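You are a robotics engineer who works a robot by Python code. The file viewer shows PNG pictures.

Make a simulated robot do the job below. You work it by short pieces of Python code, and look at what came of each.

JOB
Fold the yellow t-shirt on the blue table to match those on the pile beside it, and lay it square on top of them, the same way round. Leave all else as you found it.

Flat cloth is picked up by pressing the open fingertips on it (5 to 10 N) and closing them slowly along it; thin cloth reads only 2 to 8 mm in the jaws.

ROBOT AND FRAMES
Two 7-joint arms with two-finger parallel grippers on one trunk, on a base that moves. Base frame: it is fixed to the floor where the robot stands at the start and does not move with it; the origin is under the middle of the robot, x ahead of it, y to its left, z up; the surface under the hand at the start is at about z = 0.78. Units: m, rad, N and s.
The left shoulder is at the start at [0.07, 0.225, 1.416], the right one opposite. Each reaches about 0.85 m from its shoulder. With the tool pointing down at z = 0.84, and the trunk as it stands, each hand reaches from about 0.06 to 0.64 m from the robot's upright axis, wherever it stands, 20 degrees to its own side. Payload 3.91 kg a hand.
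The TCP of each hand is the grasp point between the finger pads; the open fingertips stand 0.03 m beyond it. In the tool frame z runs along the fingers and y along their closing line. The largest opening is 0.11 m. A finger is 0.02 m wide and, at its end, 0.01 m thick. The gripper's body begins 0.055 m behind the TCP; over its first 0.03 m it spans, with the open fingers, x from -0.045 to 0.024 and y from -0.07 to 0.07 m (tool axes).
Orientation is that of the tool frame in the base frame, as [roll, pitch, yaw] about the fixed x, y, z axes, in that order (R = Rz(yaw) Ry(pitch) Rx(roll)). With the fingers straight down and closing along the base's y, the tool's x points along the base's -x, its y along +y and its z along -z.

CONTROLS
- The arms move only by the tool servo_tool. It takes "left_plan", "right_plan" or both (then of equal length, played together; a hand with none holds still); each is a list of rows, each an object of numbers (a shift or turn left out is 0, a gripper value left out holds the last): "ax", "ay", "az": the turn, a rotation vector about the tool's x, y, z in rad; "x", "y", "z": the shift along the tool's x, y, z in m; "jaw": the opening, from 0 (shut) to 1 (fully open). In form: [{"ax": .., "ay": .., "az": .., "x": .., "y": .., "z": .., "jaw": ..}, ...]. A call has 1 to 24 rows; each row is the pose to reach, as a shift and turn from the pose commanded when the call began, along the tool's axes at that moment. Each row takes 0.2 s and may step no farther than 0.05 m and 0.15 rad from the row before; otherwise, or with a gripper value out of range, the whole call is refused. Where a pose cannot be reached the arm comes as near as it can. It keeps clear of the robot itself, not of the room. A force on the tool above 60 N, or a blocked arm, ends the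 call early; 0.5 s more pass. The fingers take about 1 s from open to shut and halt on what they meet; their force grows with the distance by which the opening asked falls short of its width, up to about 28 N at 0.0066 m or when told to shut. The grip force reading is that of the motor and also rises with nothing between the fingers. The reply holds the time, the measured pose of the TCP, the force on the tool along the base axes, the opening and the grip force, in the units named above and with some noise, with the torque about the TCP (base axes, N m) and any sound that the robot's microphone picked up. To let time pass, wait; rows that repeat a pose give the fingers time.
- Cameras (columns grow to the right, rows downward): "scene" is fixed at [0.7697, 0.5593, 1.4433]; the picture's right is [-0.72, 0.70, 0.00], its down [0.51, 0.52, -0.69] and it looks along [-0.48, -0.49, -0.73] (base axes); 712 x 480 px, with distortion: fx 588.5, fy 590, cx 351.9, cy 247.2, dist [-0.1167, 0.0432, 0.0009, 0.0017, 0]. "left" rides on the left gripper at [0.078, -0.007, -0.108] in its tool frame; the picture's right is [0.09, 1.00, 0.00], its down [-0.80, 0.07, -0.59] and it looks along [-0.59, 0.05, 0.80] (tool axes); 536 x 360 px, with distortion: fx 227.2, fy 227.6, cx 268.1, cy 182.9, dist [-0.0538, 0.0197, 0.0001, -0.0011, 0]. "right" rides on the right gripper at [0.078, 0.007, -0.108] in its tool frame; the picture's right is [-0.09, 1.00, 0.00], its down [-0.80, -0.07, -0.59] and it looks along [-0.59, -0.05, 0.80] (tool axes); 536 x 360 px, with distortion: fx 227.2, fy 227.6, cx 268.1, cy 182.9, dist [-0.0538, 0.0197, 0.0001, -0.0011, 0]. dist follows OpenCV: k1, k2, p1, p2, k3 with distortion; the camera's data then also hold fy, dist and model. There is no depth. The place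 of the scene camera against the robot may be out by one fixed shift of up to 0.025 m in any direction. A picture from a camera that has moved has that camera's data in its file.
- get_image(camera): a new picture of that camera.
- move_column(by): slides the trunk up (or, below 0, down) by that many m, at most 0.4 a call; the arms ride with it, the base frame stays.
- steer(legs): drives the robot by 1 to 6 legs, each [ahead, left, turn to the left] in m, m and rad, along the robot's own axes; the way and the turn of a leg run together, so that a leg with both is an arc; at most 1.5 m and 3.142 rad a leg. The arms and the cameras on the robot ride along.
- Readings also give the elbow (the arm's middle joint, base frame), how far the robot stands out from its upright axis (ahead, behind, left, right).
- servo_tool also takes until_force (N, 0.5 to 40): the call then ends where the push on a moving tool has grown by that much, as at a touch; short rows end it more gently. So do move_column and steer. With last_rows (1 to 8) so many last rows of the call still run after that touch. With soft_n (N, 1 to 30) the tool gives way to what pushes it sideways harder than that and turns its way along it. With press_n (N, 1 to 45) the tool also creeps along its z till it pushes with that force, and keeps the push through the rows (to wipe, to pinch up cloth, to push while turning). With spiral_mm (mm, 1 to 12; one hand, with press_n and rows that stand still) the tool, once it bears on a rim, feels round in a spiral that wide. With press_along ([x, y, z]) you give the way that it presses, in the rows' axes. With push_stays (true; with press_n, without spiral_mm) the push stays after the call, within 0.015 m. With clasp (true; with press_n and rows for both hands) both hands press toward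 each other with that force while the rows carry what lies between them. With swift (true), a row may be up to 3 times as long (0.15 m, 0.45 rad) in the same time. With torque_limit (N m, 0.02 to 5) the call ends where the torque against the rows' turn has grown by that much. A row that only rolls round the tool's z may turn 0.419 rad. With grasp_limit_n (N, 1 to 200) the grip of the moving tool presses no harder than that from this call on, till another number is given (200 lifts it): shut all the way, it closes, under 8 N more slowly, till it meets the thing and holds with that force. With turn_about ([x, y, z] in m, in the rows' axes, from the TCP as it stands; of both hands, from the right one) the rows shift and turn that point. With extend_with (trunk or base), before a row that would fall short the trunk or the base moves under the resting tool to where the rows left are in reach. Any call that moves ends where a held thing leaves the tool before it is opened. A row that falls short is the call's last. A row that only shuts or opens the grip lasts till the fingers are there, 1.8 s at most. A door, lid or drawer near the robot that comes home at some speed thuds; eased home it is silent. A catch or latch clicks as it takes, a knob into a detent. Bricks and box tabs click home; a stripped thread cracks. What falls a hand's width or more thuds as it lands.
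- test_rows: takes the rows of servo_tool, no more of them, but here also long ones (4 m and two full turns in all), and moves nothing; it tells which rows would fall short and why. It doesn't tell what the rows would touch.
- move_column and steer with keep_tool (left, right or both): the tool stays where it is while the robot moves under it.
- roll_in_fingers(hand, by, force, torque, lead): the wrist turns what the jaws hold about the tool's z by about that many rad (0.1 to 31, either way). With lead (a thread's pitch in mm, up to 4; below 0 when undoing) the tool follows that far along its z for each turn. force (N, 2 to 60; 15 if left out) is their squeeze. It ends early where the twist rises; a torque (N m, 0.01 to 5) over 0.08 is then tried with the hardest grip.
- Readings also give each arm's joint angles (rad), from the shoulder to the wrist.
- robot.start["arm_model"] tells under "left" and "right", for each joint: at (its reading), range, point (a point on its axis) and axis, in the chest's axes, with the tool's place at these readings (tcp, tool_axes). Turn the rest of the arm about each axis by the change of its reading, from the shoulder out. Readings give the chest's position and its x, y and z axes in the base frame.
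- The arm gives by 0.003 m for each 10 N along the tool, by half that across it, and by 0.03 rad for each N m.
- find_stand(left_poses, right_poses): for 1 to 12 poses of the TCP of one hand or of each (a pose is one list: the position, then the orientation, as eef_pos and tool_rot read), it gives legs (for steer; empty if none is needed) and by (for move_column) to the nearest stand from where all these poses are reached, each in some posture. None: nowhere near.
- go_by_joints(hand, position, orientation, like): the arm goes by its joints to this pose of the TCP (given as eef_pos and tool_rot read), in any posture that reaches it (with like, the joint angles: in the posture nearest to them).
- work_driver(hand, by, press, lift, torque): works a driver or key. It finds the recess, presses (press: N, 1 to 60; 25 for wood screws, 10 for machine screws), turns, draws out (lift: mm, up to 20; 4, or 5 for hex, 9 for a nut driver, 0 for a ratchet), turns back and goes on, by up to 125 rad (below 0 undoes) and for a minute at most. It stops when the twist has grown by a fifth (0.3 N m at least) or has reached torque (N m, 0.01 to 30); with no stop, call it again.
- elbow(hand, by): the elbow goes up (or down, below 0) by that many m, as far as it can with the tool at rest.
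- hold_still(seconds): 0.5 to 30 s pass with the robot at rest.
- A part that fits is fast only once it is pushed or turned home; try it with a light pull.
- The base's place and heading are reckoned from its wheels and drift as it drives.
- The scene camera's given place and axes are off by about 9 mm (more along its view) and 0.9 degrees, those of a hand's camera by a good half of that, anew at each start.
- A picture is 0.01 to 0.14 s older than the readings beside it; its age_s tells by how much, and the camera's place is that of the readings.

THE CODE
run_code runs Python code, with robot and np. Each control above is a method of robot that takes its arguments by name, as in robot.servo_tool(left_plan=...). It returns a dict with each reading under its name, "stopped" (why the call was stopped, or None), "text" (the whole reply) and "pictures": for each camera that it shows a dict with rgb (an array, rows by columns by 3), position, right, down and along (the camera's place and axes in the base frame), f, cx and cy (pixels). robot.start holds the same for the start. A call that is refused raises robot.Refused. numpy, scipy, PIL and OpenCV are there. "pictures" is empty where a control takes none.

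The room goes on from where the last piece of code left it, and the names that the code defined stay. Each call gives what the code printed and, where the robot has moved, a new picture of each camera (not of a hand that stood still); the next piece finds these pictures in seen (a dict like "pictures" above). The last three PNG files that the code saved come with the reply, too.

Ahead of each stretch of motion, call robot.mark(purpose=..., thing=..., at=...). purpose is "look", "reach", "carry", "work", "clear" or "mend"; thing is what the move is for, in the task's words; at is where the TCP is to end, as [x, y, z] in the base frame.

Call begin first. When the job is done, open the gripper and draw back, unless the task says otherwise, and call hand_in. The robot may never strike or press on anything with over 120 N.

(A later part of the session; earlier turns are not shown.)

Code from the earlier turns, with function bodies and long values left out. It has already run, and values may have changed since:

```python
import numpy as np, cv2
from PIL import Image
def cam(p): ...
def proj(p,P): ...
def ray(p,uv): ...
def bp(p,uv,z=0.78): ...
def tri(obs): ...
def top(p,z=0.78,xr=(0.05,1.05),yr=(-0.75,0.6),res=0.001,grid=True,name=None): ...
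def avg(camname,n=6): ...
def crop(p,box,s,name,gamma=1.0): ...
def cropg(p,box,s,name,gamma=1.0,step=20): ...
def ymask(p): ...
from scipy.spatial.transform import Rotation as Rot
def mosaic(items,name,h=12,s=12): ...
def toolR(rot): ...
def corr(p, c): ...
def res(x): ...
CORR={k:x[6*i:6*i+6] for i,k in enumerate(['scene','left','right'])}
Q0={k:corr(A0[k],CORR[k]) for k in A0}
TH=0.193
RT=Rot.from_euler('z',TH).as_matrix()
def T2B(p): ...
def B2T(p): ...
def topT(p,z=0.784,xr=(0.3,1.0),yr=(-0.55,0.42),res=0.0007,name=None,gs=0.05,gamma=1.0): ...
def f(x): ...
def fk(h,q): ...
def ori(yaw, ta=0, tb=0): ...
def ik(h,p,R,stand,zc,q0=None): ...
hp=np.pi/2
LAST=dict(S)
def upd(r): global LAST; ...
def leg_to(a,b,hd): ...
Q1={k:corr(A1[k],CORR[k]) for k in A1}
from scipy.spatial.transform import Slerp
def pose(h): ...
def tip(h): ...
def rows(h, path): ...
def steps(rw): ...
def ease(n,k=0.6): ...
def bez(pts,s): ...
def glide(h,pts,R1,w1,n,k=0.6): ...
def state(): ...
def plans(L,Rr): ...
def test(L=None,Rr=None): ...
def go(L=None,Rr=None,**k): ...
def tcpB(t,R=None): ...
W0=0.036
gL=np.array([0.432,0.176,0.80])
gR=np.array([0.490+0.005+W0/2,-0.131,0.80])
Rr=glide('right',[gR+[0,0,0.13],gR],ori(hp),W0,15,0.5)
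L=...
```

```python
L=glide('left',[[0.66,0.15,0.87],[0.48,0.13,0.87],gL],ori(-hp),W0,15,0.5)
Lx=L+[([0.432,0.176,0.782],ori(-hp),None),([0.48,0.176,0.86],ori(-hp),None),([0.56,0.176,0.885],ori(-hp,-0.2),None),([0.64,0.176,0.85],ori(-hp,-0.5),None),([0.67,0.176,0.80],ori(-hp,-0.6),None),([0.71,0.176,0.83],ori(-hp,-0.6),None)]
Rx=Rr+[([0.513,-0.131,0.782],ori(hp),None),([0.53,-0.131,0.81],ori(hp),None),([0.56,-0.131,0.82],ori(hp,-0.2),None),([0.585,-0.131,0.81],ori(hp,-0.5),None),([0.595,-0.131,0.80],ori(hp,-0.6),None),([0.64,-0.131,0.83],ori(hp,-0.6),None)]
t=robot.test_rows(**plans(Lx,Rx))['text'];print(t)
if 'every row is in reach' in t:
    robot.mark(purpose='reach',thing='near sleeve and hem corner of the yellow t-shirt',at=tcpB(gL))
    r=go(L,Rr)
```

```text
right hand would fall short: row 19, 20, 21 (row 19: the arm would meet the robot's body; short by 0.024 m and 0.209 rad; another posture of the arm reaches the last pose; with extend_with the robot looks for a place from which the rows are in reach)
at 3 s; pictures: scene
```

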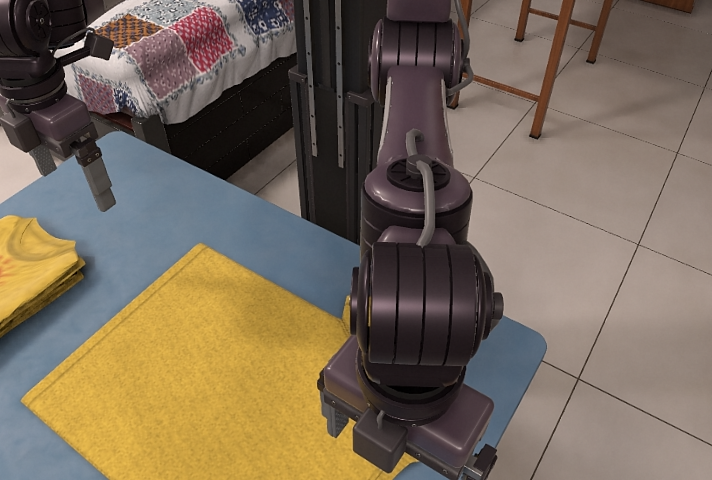

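```python
def tst(L,Rr): return robot.test_rows(**plans(L,Rr))['text']
for tb in (0.1,0.2,0.3,0.4):
    Rx=Rr+[([0.513,-0.131,0.782],ori(hp),None),([0.53,-0.131,0.81],ori(hp,0,tb*0.3),None),([0.56,-0.131,0.82],ori(hp,-0.2,tb*0.7),None),([0.585,-0.131,0.81],ori(hp,-0.5,tb),None),([0.595,-0.131,0.80],ori(hp,-0.6,tb),None),([0.64,-0.131,0.83],ori(hp,-0.6,tb),None)]
    print(tb,tst(Lx,Rx))
for nm,pts in dict(a=[[0.56,-0.25,0.93],[0.47,-0.2,0.86],gR],b=[[0.5,-0.1,0.95],[0.48,-0.08,0.86],gR]).items():
    R2=glide('right',pts,ori(hp),W0,15,0.5)
    Rx=R2+[([0.513,-0.131,0.782],ori(hp),None),([0.53,-0.131,0.81],ori(hp),None),([0.56,-0.131,0.82],ori(hp,-0.2),None),([0.585,-0.131,0.81],ori(hp,-0.5),None),([0.595,-0.131,0.80],ori(hp,-0.6),None),([0.64,-0.131,0.83],ori(hp,-0.6),None)]
    print(nm,tst(Lx,Rx))
```

```text
0.1 every row is in reach
0.2 every row is in reach
0.3 every row is in reach
0.4 every row is in reach
a right hand would fall short: row 19, 20, 21 (row 19: the arm would meet the robot's body; short by 0.017 m and 0.157 rad; another posture of the arm reaches the last pose; with extend_with the robot looks for a place from which the rows are in reach)
b right hand would fall short: row 19, 20, 21 (row 19: the arm would meet the robot's body; short by 0.024 m and 0.209 rad; another posture of the arm reaches the last pose; with extend_with the robot looks for a place from which the rows are in reach)
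at 3 s; pictures: scene
```

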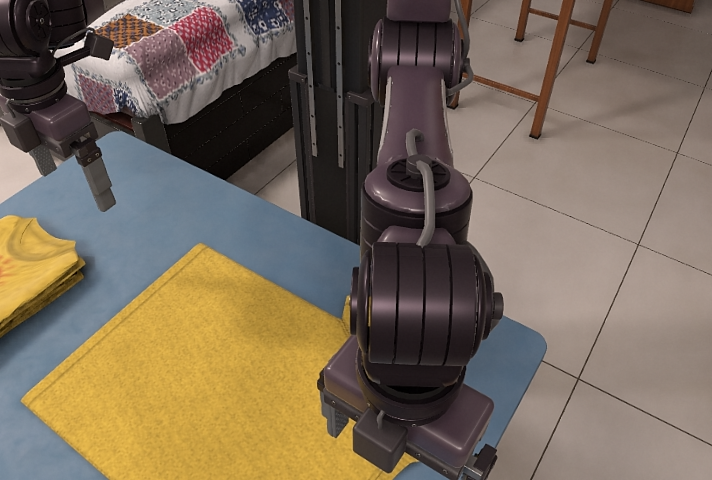

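```python
state()
L=glide('left',[[0.66,0.15,0.87],[0.48,0.13,0.87],gL],ori(-hp),W0,15,0.5)
Rr=glide('right',[gR+[0,0,0.13],gR],ori(hp),W0,15,0.5)
t=tst(L,Rr);print(t)
if 'every row is in reach' in t:
    robot.mark(purpose='reach',thing='near sleeve and hem corner of the yellow t-shirt',at=tcpB(gL))
    r=go(L,Rr)
```

```text
left tip [0.685  0.3135 0.9492] z [-0. -0. -1.] x [-1.    0.01  0.  ] w 0.1102 gf 0.1 F [-0.1, -0.5, -1.2] q [0.12, 0.07, 0.51, 1.63, 0.04, -1.76, -0.55]
right tip [ 0.6159 -0.1895  0.9656] z [-0. -0. -1.] x [-1.    0.01  0.  ] w 0.1102 gf 0.1 F [-0.8, -1.3, 0.7] q [-0.12, 0.06, -0.48, 1.96, 0.0, -1.82, 0.48]
base [ 0.249 -0.118] -0.006 chest z 1.4158 t 2.8
every row is in reach
stopped: None
["left joints allow a turn about the tool's z of: [2.967, -0.698]", "right joints allow a turn about the tool's z of: [3.491, -4.712]"]
left tip [0.4312 0.1743 0.8007] z [-0. -0. -1.] x [ 0.  1. -0.] w 0.036 gf 0.2 F [1.4, 0.1, -3.6] q [-0.78, 0.1, 0.24, 1.89, -0.52, -1.08, -1.2]
right tip [ 0.5119 -0.1315  0.8005] z [-0.  0. -1.] x [-0. -1.  0.] w 0.0364 gf 0.0 F [0.7, 0.1, 0.7] q [0.02, 0.28, -0.9, 1.56, -0.71, -1.28, 0.03]
base [ 0.249 -0.118] -0.006 chest z 1.4162 t 6.9
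at 7 s; pictures: scene, right, left
```

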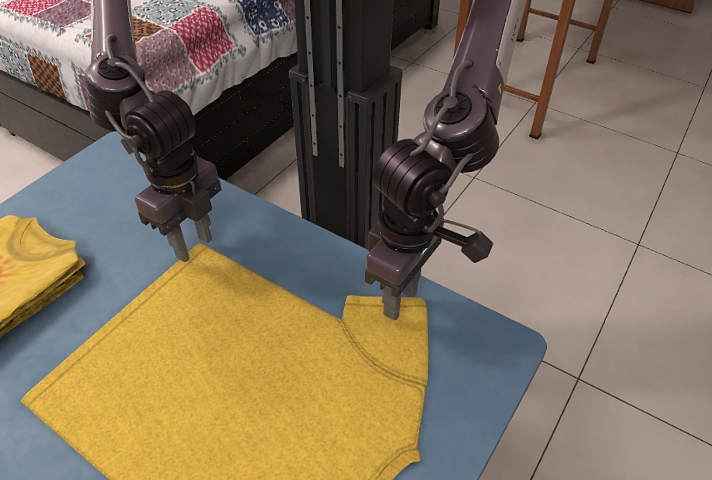

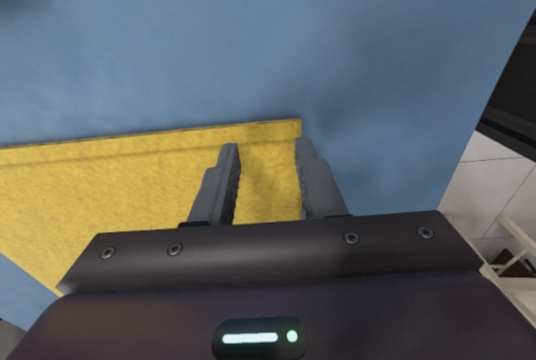

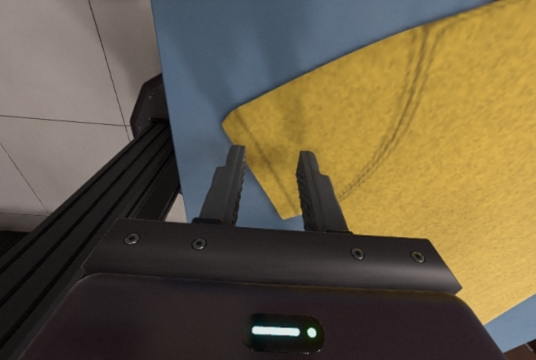

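```python
def snap(n=4,cams=('scene','left','right')):
    return {k:corr(avg(k,n),CORR[k]) for k in cams}
def foot(p,h,t,R,w,name=None,s=3,box=(140,60,400,260),im=None,col=(255,0,0)):
    if im is None:
        im=cv2.resize(p['rgb'][box[1]:box[3],box[0]:box[2]],None,fx=s,fy=s,interpolation=cv2.INTER_CUBIC)
    for sg in (-1,1):
        c=[np.array(t)+R@np.array([x,sg*y,0]) for x,y in [(-.01,w/2),(.01,w/2),(.01,w/2+.01),(-.01,w/2+.01)]]
        uv=(proj(p,T2B(np.array(c)))-[box[0],box[1]]+0.5)*s
        cv2.polylines(im,[uv.astype(np.int32)],True,col,1)
    if name: Image.fromarray(im).save(name)
    return im
Q2=snap()
ims=[]
for h in ('left','right'):
    t=tip(h);R=pose(h)[1]
    im=foot(Q2[h],h,t,R,W0,col=(0,255,0)); im=foot(Q2[h],h,[t[0],t[1],0.784],R,W0,im=im); ims.append(im)
Image.fromarray(np.hstack(ims)).save('c1.png')
Image.fromarray(np.hstack([topT(Q2['left'],xr=(0.35,0.65),yr=(0.05,0.3),res=0.0004),topT(Q2['right'],xr=(0.4,0.7),yr=(-0.25,0.0),res=0.0004)])).save('c2.png')
```

```text
Traceback (most recent call last):
  File "code17", line 19, in <module>
    Image.fromarray(np.hstack([topT(Q2['left'],xr=(0.35,0.65),yr=(0.05,0.3),res=0.0004),topT(Q2['right'],xr=(0.4,0.7),yr=(-0.25,0.0),res=0.0004)])).save('c2.png')
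                    ~~~~~~~~~^^^^^^^^^^^^^^^^^^^^^^^^^^^^^^^^^^^^^^^^^^^^^^^^^^^^^^^^^^^^^^^^^^^^^^^^^^^^^^^^^^^^^^^^^^^^^^^^^^^^^^^^^^^^^^^^^^^^^
ValueError: all the input array dimensions except for the concatenation axis must match exactly, but along dimension 0, the array at index 0 has size 751 and the array at index 1 has size 750
at 7 s; pictures: c1.png
```

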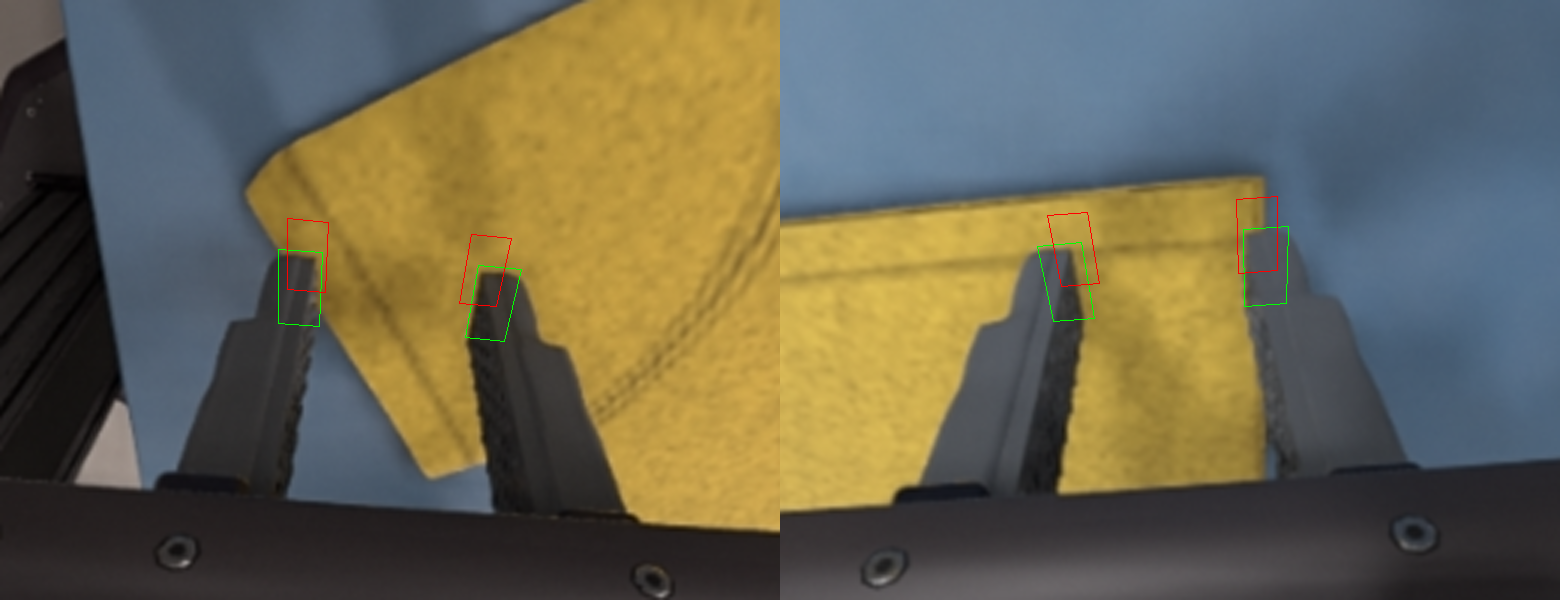

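```python
tl,tr=tip('left'),tip('right')
gL=np.array([0.433,0.176,0.789]); gR=np.array([0.513,-0.131,0.789])
L=[((tl+gL)/2,ori(-hp),None)]+[(gL,ori(-hp),None)]*3
Rr=[((tr+gR)/2,ori(hp),None)]+[(gR,ori(hp),None)]*3
robot.mark(purpose='reach',thing='near sleeve and hem corner of the yellow t-shirt',at=tcpB([0.433,0.176,0.782]))
r=go(L,Rr,press_n=7)
```

```text
stopped: None
["left joints allow a turn about the tool's z of: [2.967, -0.873]", "right joints allow a turn about the tool's z of: [3.316, -4.538]"]
left tip [0.4334 0.1768 0.7822] z [-0.  0. -1.] x [0. 1. 0.] w 0.036 gf 0.6 F [-2.3, -0.1, 9.8] q [-0.75, 0.13, 0.21, 1.82, -0.48, -1.04, -1.21]
right tip [ 0.5125 -0.1318  0.7862] z [ 0.    0.01 -1.  ] x [ 0.01 -1.   -0.  ] w 0.0364 gf 0.0 F [1.4, 0.2, 2.3] q [0.05, 0.29, -0.96, 1.51, -0.66, -1.22, 0.02]
base [ 0.249 -0.118] -0.006 chest z 1.4164 t 8.2
at 8 s; pictures: scene, right, left
```

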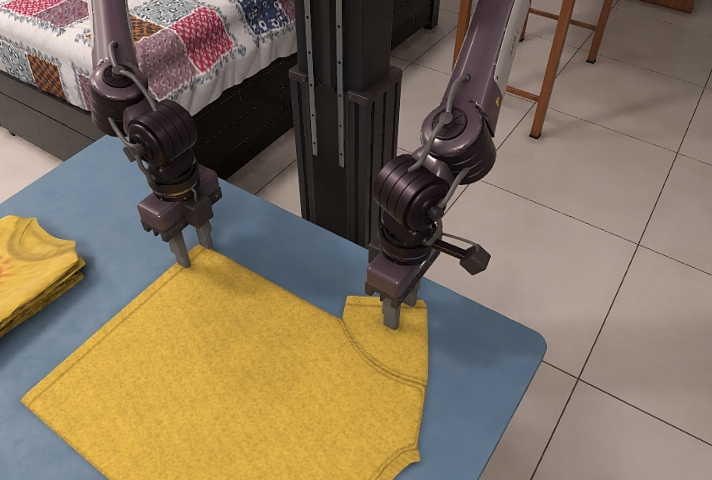

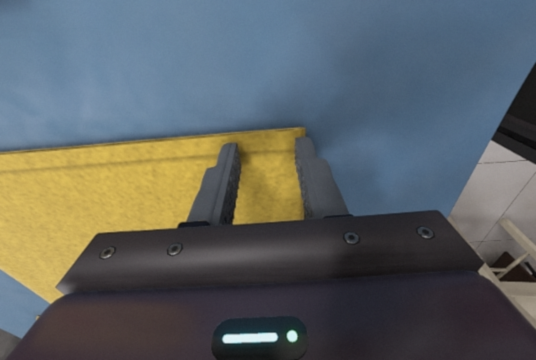

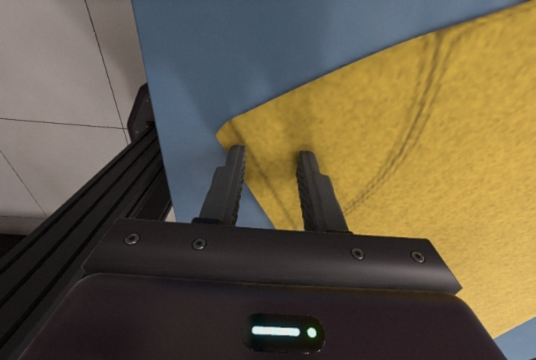

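```python
Rr=[([0.513,-0.131,0.783],ori(hp),None)]*4
r=go(None,Rr,press_n=7)
```

```text
stopped: None
["right joints allow a turn about the tool's z of: [3.142, -4.538]"]
left tip [0.4334 0.1768 0.7822] z [-0.  0. -1.] x [0. 1. 0.] w 0.036 gf 0.0 F [-1.9, 0.3, 10.6] q [-0.75, 0.13, 0.21, 1.82, -0.48, -1.04, -1.21]
right tip [ 0.5135 -0.1308  0.7826] z [ 0.   -0.01 -1.  ] x [-0.   -1.    0.01] w 0.0364 gf 0.2 F [0.4, 0.4, 5.1] q [0.06, 0.28, -0.97, 1.48, -0.64, -1.23, 0.02]
base [ 0.249 -0.118] -0.006 chest z 1.4163 t 9.1
at 9 s; pictures: scene, right
```

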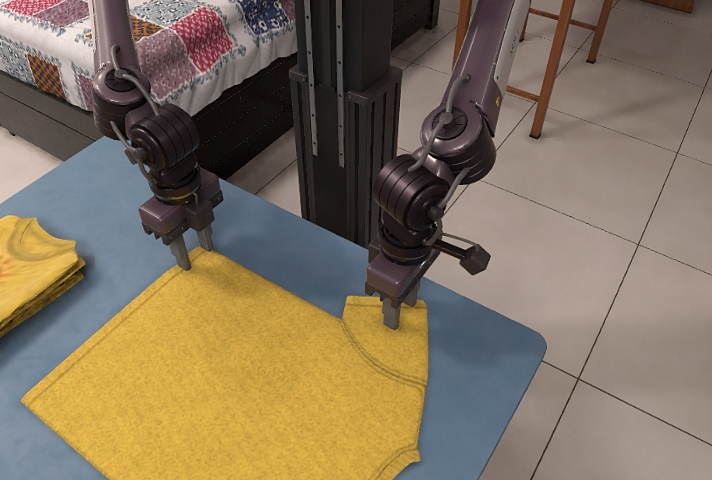

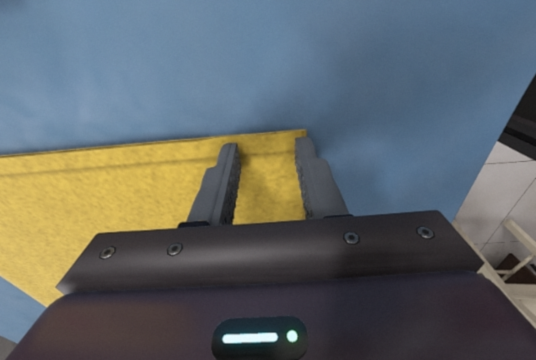

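```python
def pinch(h,shift,w0,n=9,pre=2,post=2):
    t=tip(h);R=pose(h)[1]; out=[(t,R,None)]*pre
    for i in range(1,n+1):
        out.append((t+np.array(shift)*(i-1)/n,R,max(0,w0*(1-i/n))))
    out+=[(t+np.array(shift),R,0)]*post
    return out
robot.mark(purpose='work',thing='pinch up the near edge of the yellow t-shirt',at=tcpB([0.447,0.176,0.782]))
r=go(pinch('left',[0.014,0,0],W0),pinch('right',[0.014,0,0],W0),press_n=7)
```

```text
stopped: None
["left joints allow a turn about the tool's z of: [2.967, -0.873]", "right joints allow a turn about the tool's z of: [3.142, -4.538]"]
left tip [0.4462 0.1765 0.7825] z [-0.  0. -1.] x [-0.  1.  0.] w 0.004 gf 10.7 F [-2.5, -0.9, 6.6] q [-0.71, 0.13, 0.2, 1.8, -0.48, -1.07, -1.21]
right tip [ 0.5264 -0.1297  0.7826] z [ 0.01 -0.   -1.  ] x [-0. -1.  0.] w 0.004 gf 27.9 F [0.0, -0.3, 5.3] q [0.08, 0.26, -0.94, 1.46, -0.66, -1.22, 0.01]
base [ 0.249 -0.118] -0.006 chest z 1.4162 t 12.4
at 13 s; pictures: scene, right, left
```

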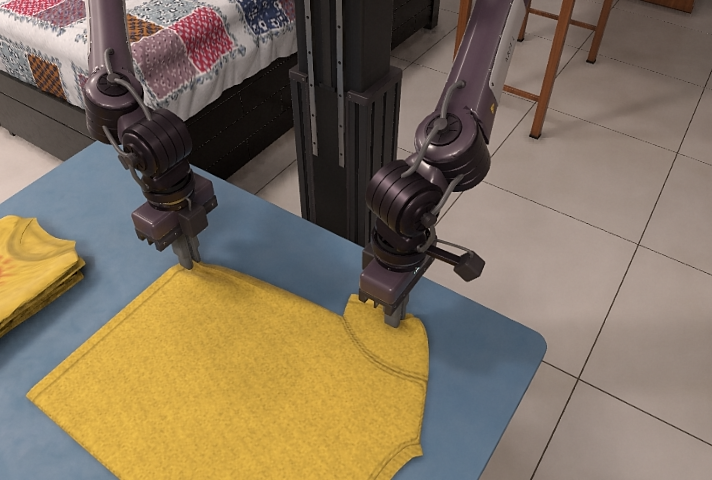

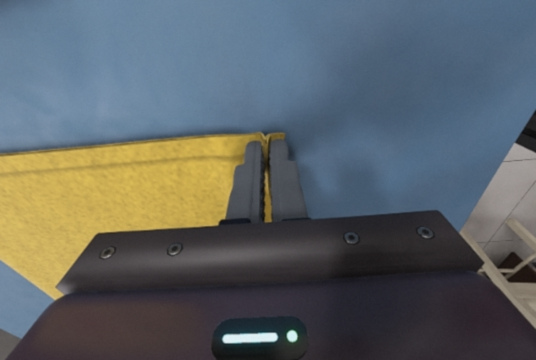

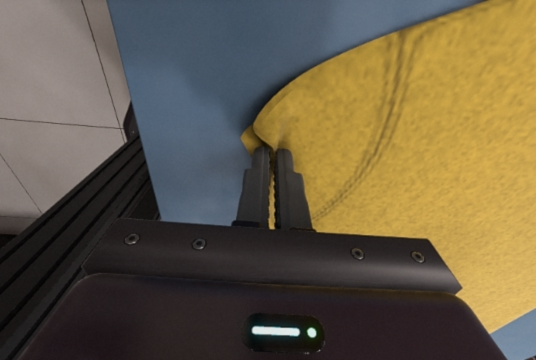

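```python
Q3=snap()
topT(Q3['scene'],name='c1.png',xr=(0.35,0.92),yr=(-0.25,0.38),res=0.0006)
def hcat(ims):
    H=max(i.shape[0] for i in ims); return np.hstack([np.pad(i,((0,H-i.shape[0]),(0,4),(0,0))) for i in ims])
def zoom(p,box,s,g=1.0):
    im=p['rgb'] if g==1 else (255*(p['rgb']/255.)**g).astype(np.uint8)
    return cv2.resize(im[box[1]:box[3],box[0]:box[2]],None,fx=s,fy=s,interpolation=cv2.INTER_CUBIC)
Image.fromarray(hcat([zoom(Q3['left'],(200,70,340,230),5,0.8),zoom(Q3['right'],(200,90,340,230),5,0.8)])).save('c2.png')
print(robot.hold_still.__doc__ if False else '')
```

```text
at 13 s; pictures: c1.png, c2.png
```

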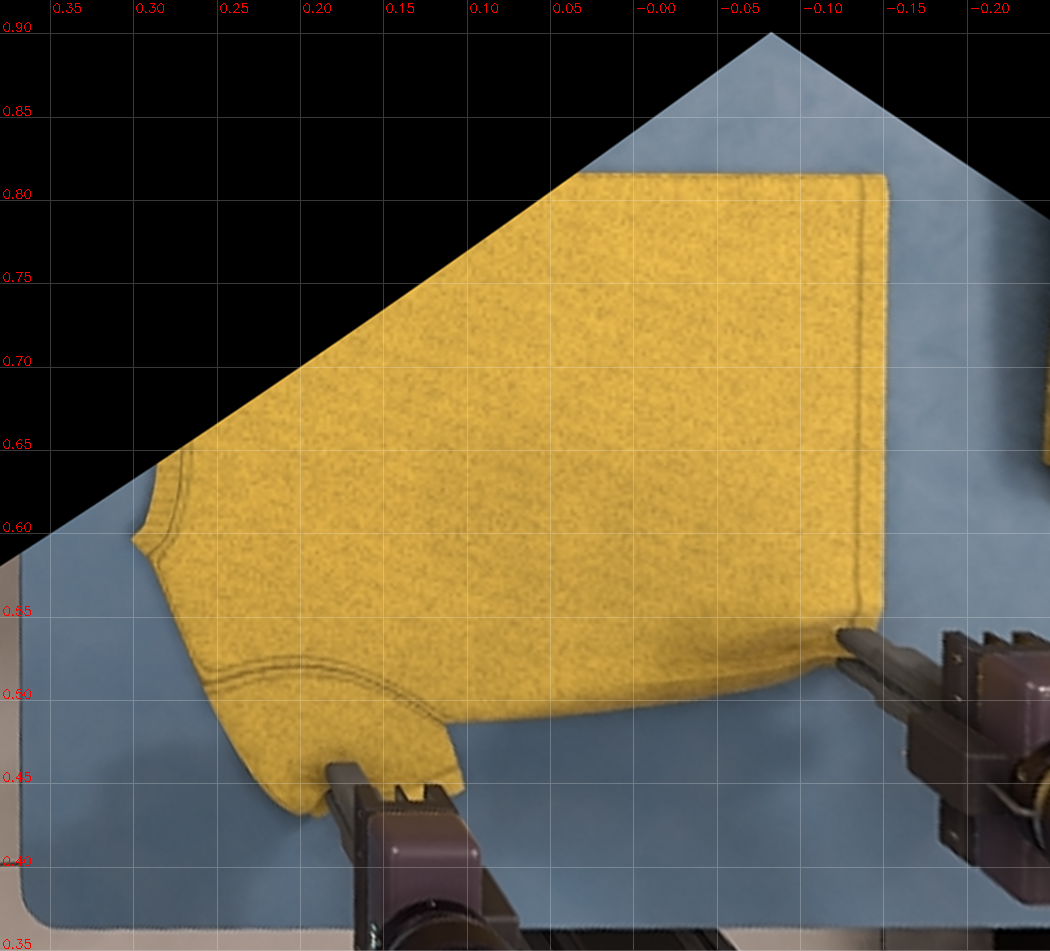

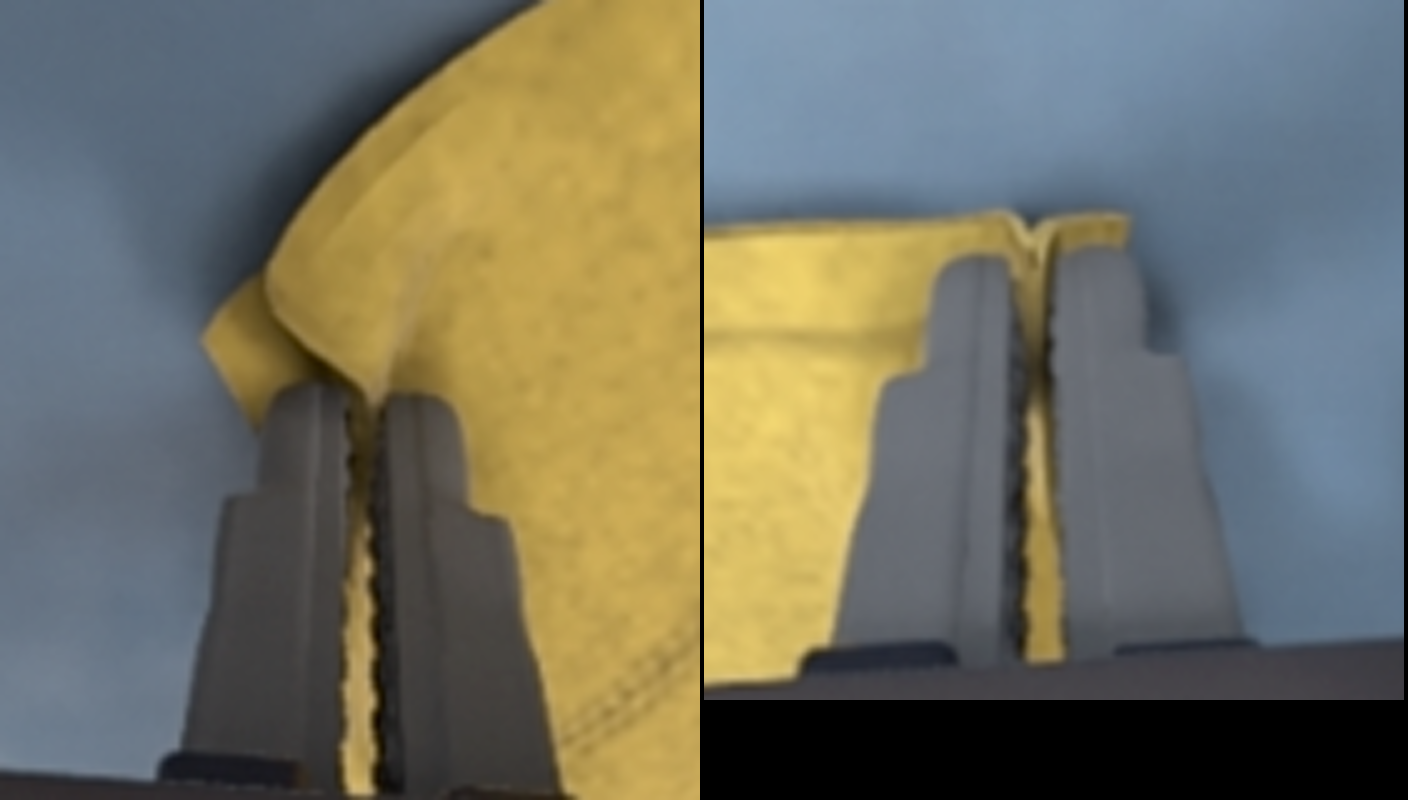

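```python
def arc(h,yaw,a1,z1,H,ta,tb,n,db=0):
    t0=tip(h); out=[]
    for s in ease(n,0.7):
        ph=np.pi*s; u=(1-np.cos(ph))/2
        z=t0[2]+(z1-t0[2])*u+(H-(z1-t0[2])/2)*np.sin(ph)
        sm=np.clip((s-0.15)/0.75,0,1); sm=sm*sm*(3-2*sm)
        out.append((np.array([t0[0]+(a1-t0[0])*u,t0[1]+db*u,z]),ori(yaw,ta*sm,tb*sm),None))
    return out
L=arc('left',-hp,0.652,0.803,0.098,-0.6,0,14); Rr=arc('right',hp,0.577,0.803,0.036,-0.6,0.12,14)
print(np.array([p[0] for p in L]).round(3)); print(steps(rows('left',L)))
t=tst(L,Rr);print(t)
if 'every row is in reach' in t:
    robot.mark(purpose='work',thing='fold the near side of the yellow t-shirt in',at=tcpB(L[-1][0],L[-1][1]))
    r=go(L,Rr)
```

```text
[[0.447 0.176 0.791]
 [0.449 0.176 0.804]
 [0.456 0.176 0.821]
 [0.469 0.176 0.84 ]
 [0.49  0.176 0.859]
 [0.518 0.176 0.873]
 [0.549 0.176 0.881]
 [0.581 0.176 0.879]
 [0.608 0.176 0.87 ]
 [0.629 0.176 0.856]
 [0.642 0.176 0.84 ]
 [0.649 0.176 0.824]
 [0.652 0.176 0.811]
 [0.652 0.176 0.803]]
(np.float64(0.0355), np.float64(0.118))
every row is in reach
stopped: None
["left joints allow a turn about the tool's z of: [2.094, -1.047]", "right joints allow a turn about the tool's z of: [0.698, -4.189]"]
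left tip [0.6528 0.1767 0.7998] z [-0.56 -0.   -0.83] x [-0.  1. -0.] w 0.0036 gf 9.9 F [0.3, 0.0, -3.6] q [0.44, 0.12, 0.16, 0.68, -0.47, -1.72, -1.28]
right tip [ 0.5785 -0.1306  0.8003] z [-0.57  0.11 -0.81] x [-0.03 -0.99 -0.11] w 0.004 gf 28.0 F [2.1, 1.4, 2.3] q [0.98, -0.18, -2.19, 0.5, -1.16, 0.62, 0.78]
base [ 0.249 -0.118] -0.006 chest z 1.4158 t 18.4
at 18 s; pictures: scene, right, left
```

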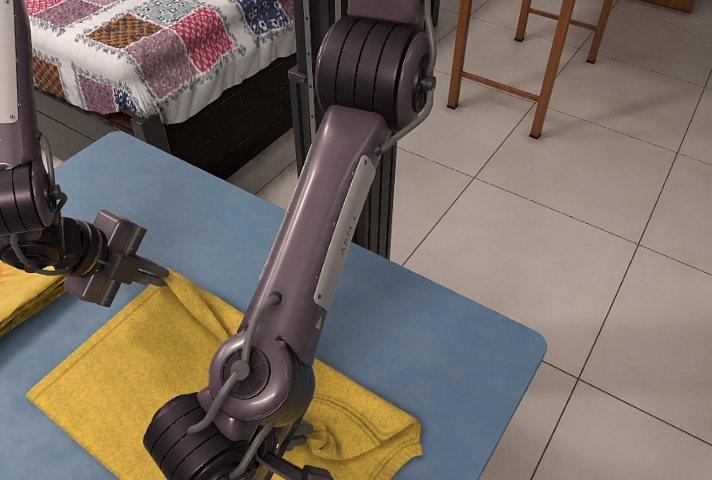

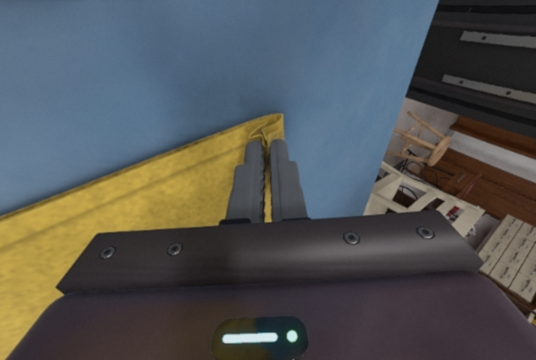

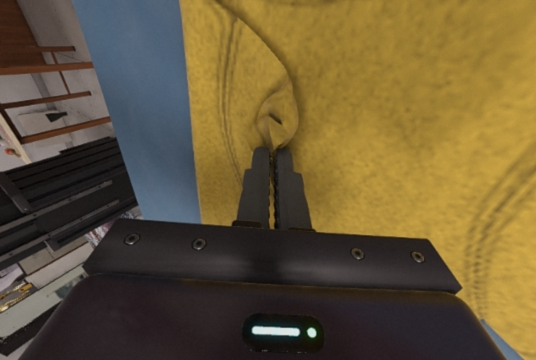

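```python
Q4=snap()
topT(Q4['scene'],z=0.787,name='c1.png',xr=(0.35,0.92),yr=(-0.25,0.38),res=0.0006)
Image.fromarray(hcat([zoom(Q4['left'],(170,0,340,230),4,0.8),zoom(Q4['right'],(200,90,340,230),6,0.8)])).save('c2.png')
Image.fromarray(hcat([topT(Q4['left'],z=0.787,xr=(0.45,0.85),yr=(-0.05,0.36),res=0.0006),topT(Q4['right'],z=0.787,xr=(0.45,0.85),yr=(-0.25,0.1),res=0.0006)])).save('c3.png')
print(LAST['right_elbow'],B2T(LAST['right_elbow']))
```

```text
[0.594, -0.163, 1.243] [ 0.55170728 -0.27390523  1.243     ]
at 18 s; pictures: c1.png, c2.png, c3.png
```

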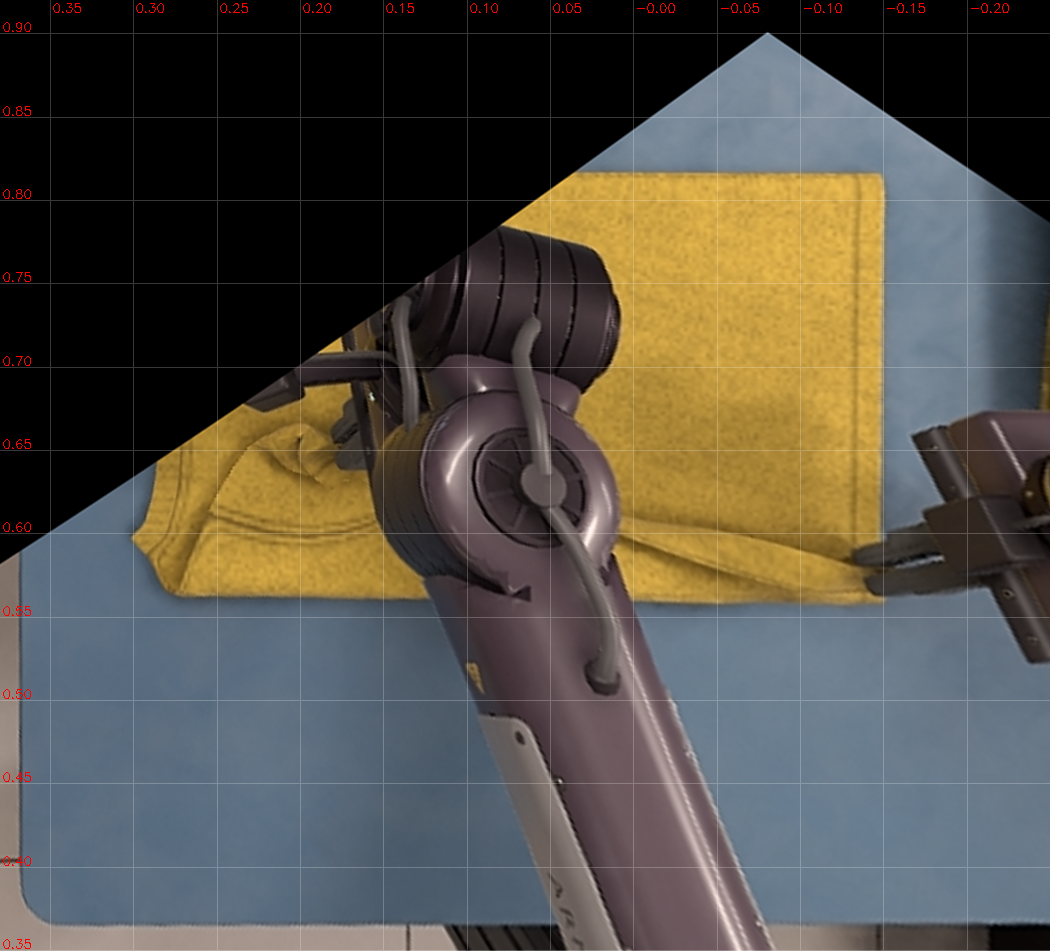

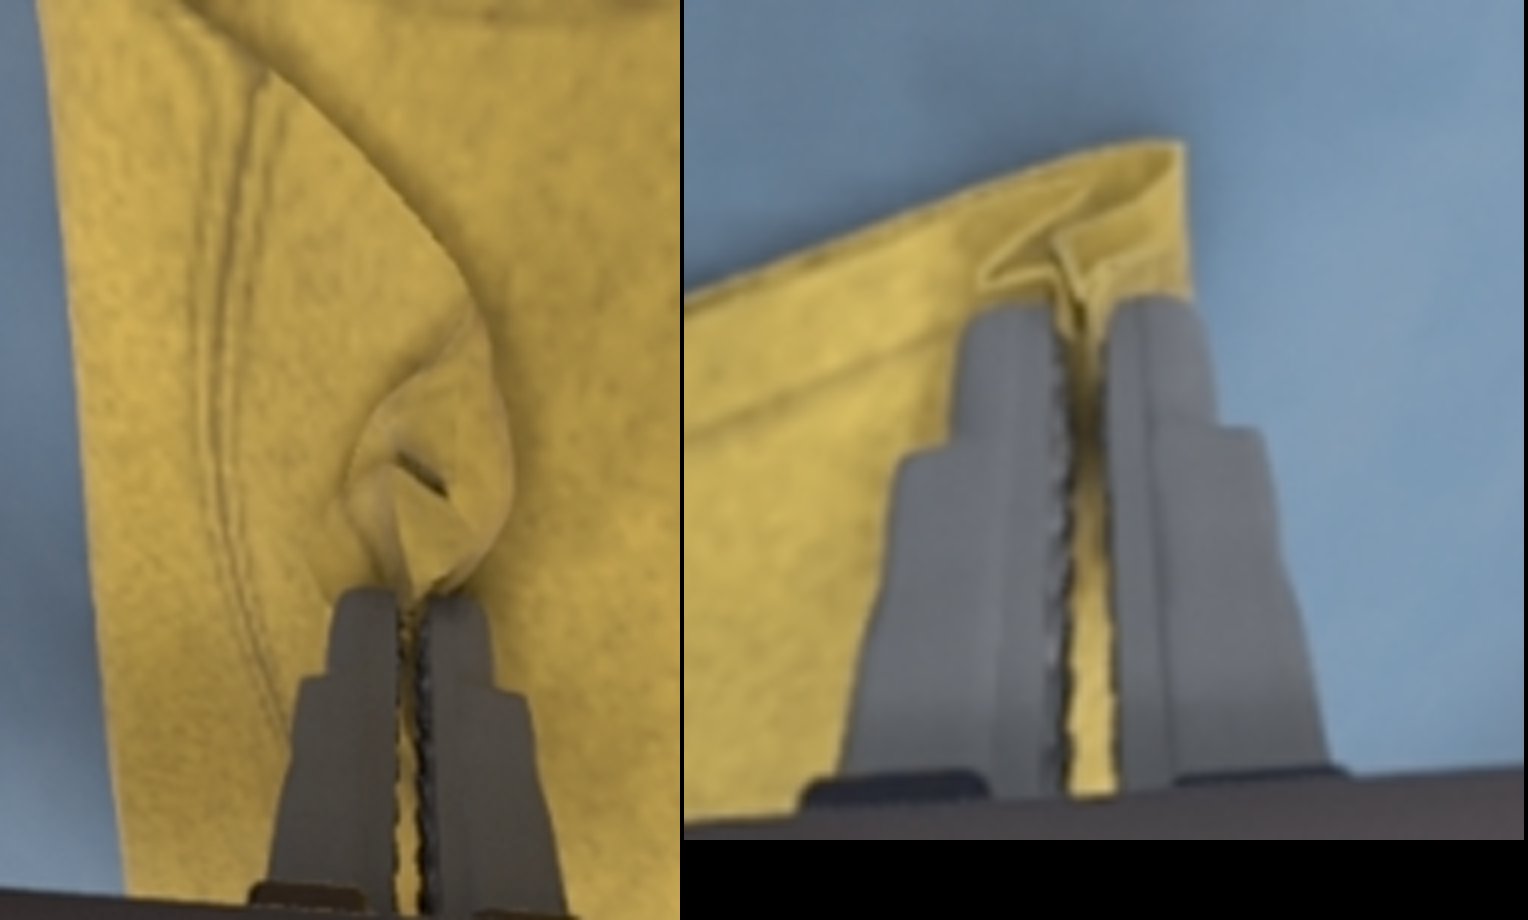

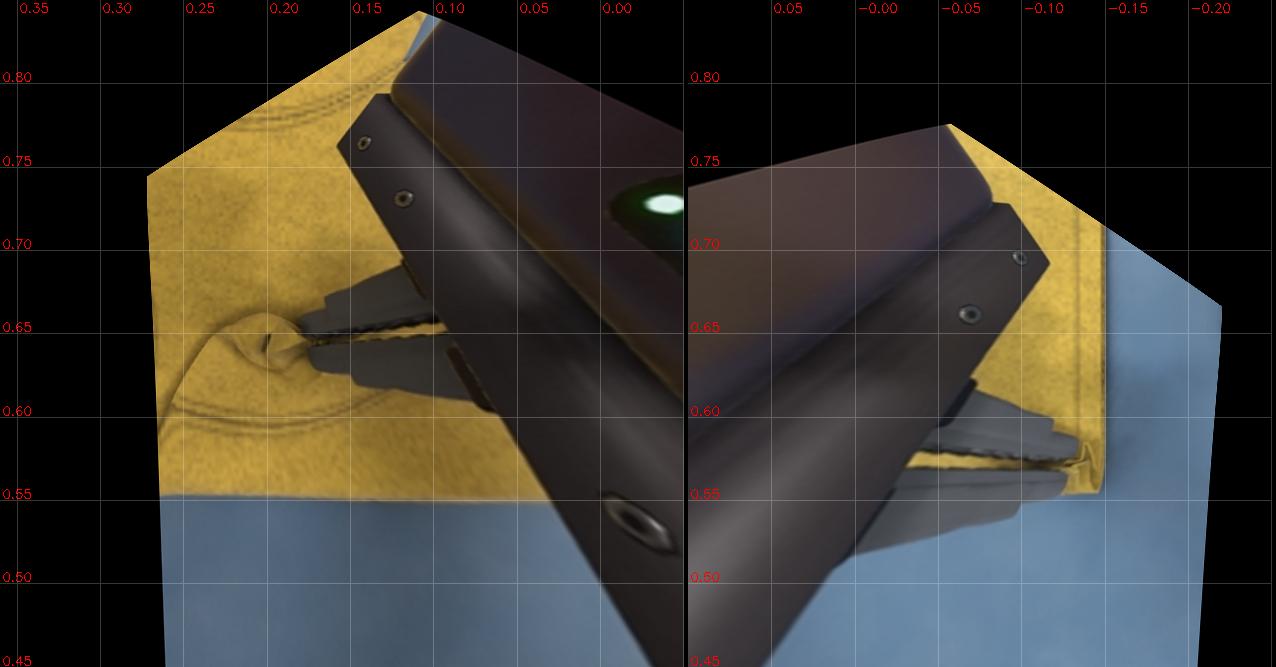

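```python
def release(h,d1,d2,R1,w=0.024,n=8,w1=None):
    t=tip(h);R=pose(h)[1]
    out=[(t,R,0.012),(t,R,w),(t,R,w)]
    sl=Slerp([0,1],Rot.from_matrix([R,R1]))
    for s in ease(n,0.5):
        out.append((bez([t,t+np.array(d1),t+np.array(d2)],s),sl(np.clip((s-0.2)/0.8,0,1)).as_matrix(),w if (w1 is None or s<0.5) else w1))
    return out
L=release('left',[0.06,0,0.005],[0.12,0,0.10],ori(-hp),w1=0.03,n=9)
Rr=release('right',[0.07,0,0.005],[0.13,0,0.10],ori(hp),w1=0.03,n=9)
print(steps(rows('left',L)),steps(rows('right',Rr)))
t=tst(L,Rr);print(t)
if 'every row is in reach' in t:
    robot.mark(purpose='clear',thing='near side of the yellow t-shirt',at=tcpB(L[-1][0],L[-1][1]))
    r=go(L,Rr)
```

```text
(np.float64(0.0225), np.float64(0.106)) (np.float64(0.0231), np.float64(0.111))
every row is in reach
stopped: None
["left joints allow a turn about the tool's z of: [2.967, -5.585]", "right joints allow a turn about the tool's z of: [2.269, -4.538]"]
left tip [0.7724 0.1765 0.9002] z [-0.  0. -1.] x [-0.  1.  0.] w 0.0295 gf 0.1 F [0.8, -0.8, -4.1] q [0.28, 0.06, 0.25, 1.31, -0.6, -1.6, -1.22]
right tip [ 0.7084 -0.131   0.9015] z [ 0.01  0.   -1.  ] x [-0. -1. -0.] w 0.0299 gf 0.1 F [0.6, -1.1, 2.6] q [1.31, 0.13, -1.96, 1.26, -1.09, -0.13, 1.15]
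base [ 0.249 -0.118] -0.006 chest z 1.4157 t 22.7
at 23 s; pictures: scene, right, left
```

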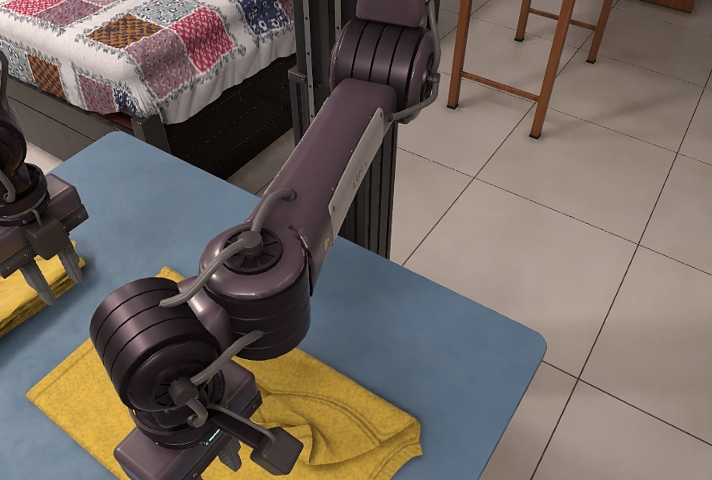

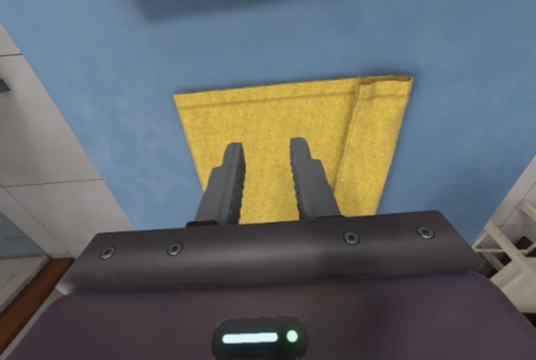

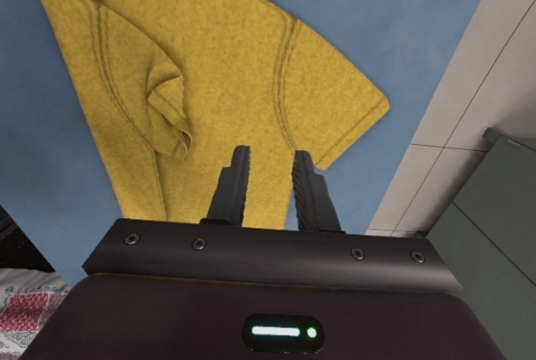

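```python
Q5=snap()
topT(Q5['scene'],z=0.787,name='c1.png',xr=(0.45,0.92),yr=(-0.25,0.38),res=0.0005)
Image.fromarray(hcat([zoom(Q5['left'],(70,0,240,200),5,0.9),zoom(Q5['scene'],(230,350,430,480),4,0.9)])).save('c2.png')
Image.fromarray(hcat([topT(Q5['left'],z=0.785,xr=(0.5,0.97),yr=(-0.05,0.33),res=0.0005),topT(Q5['right'],z=0.785,xr=(0.5,0.97),yr=(-0.25,0.1),res=0.0005)])).save('c3.png')
```

```text
at 23 s; pictures: c1.png, c2.png, c3.png
```

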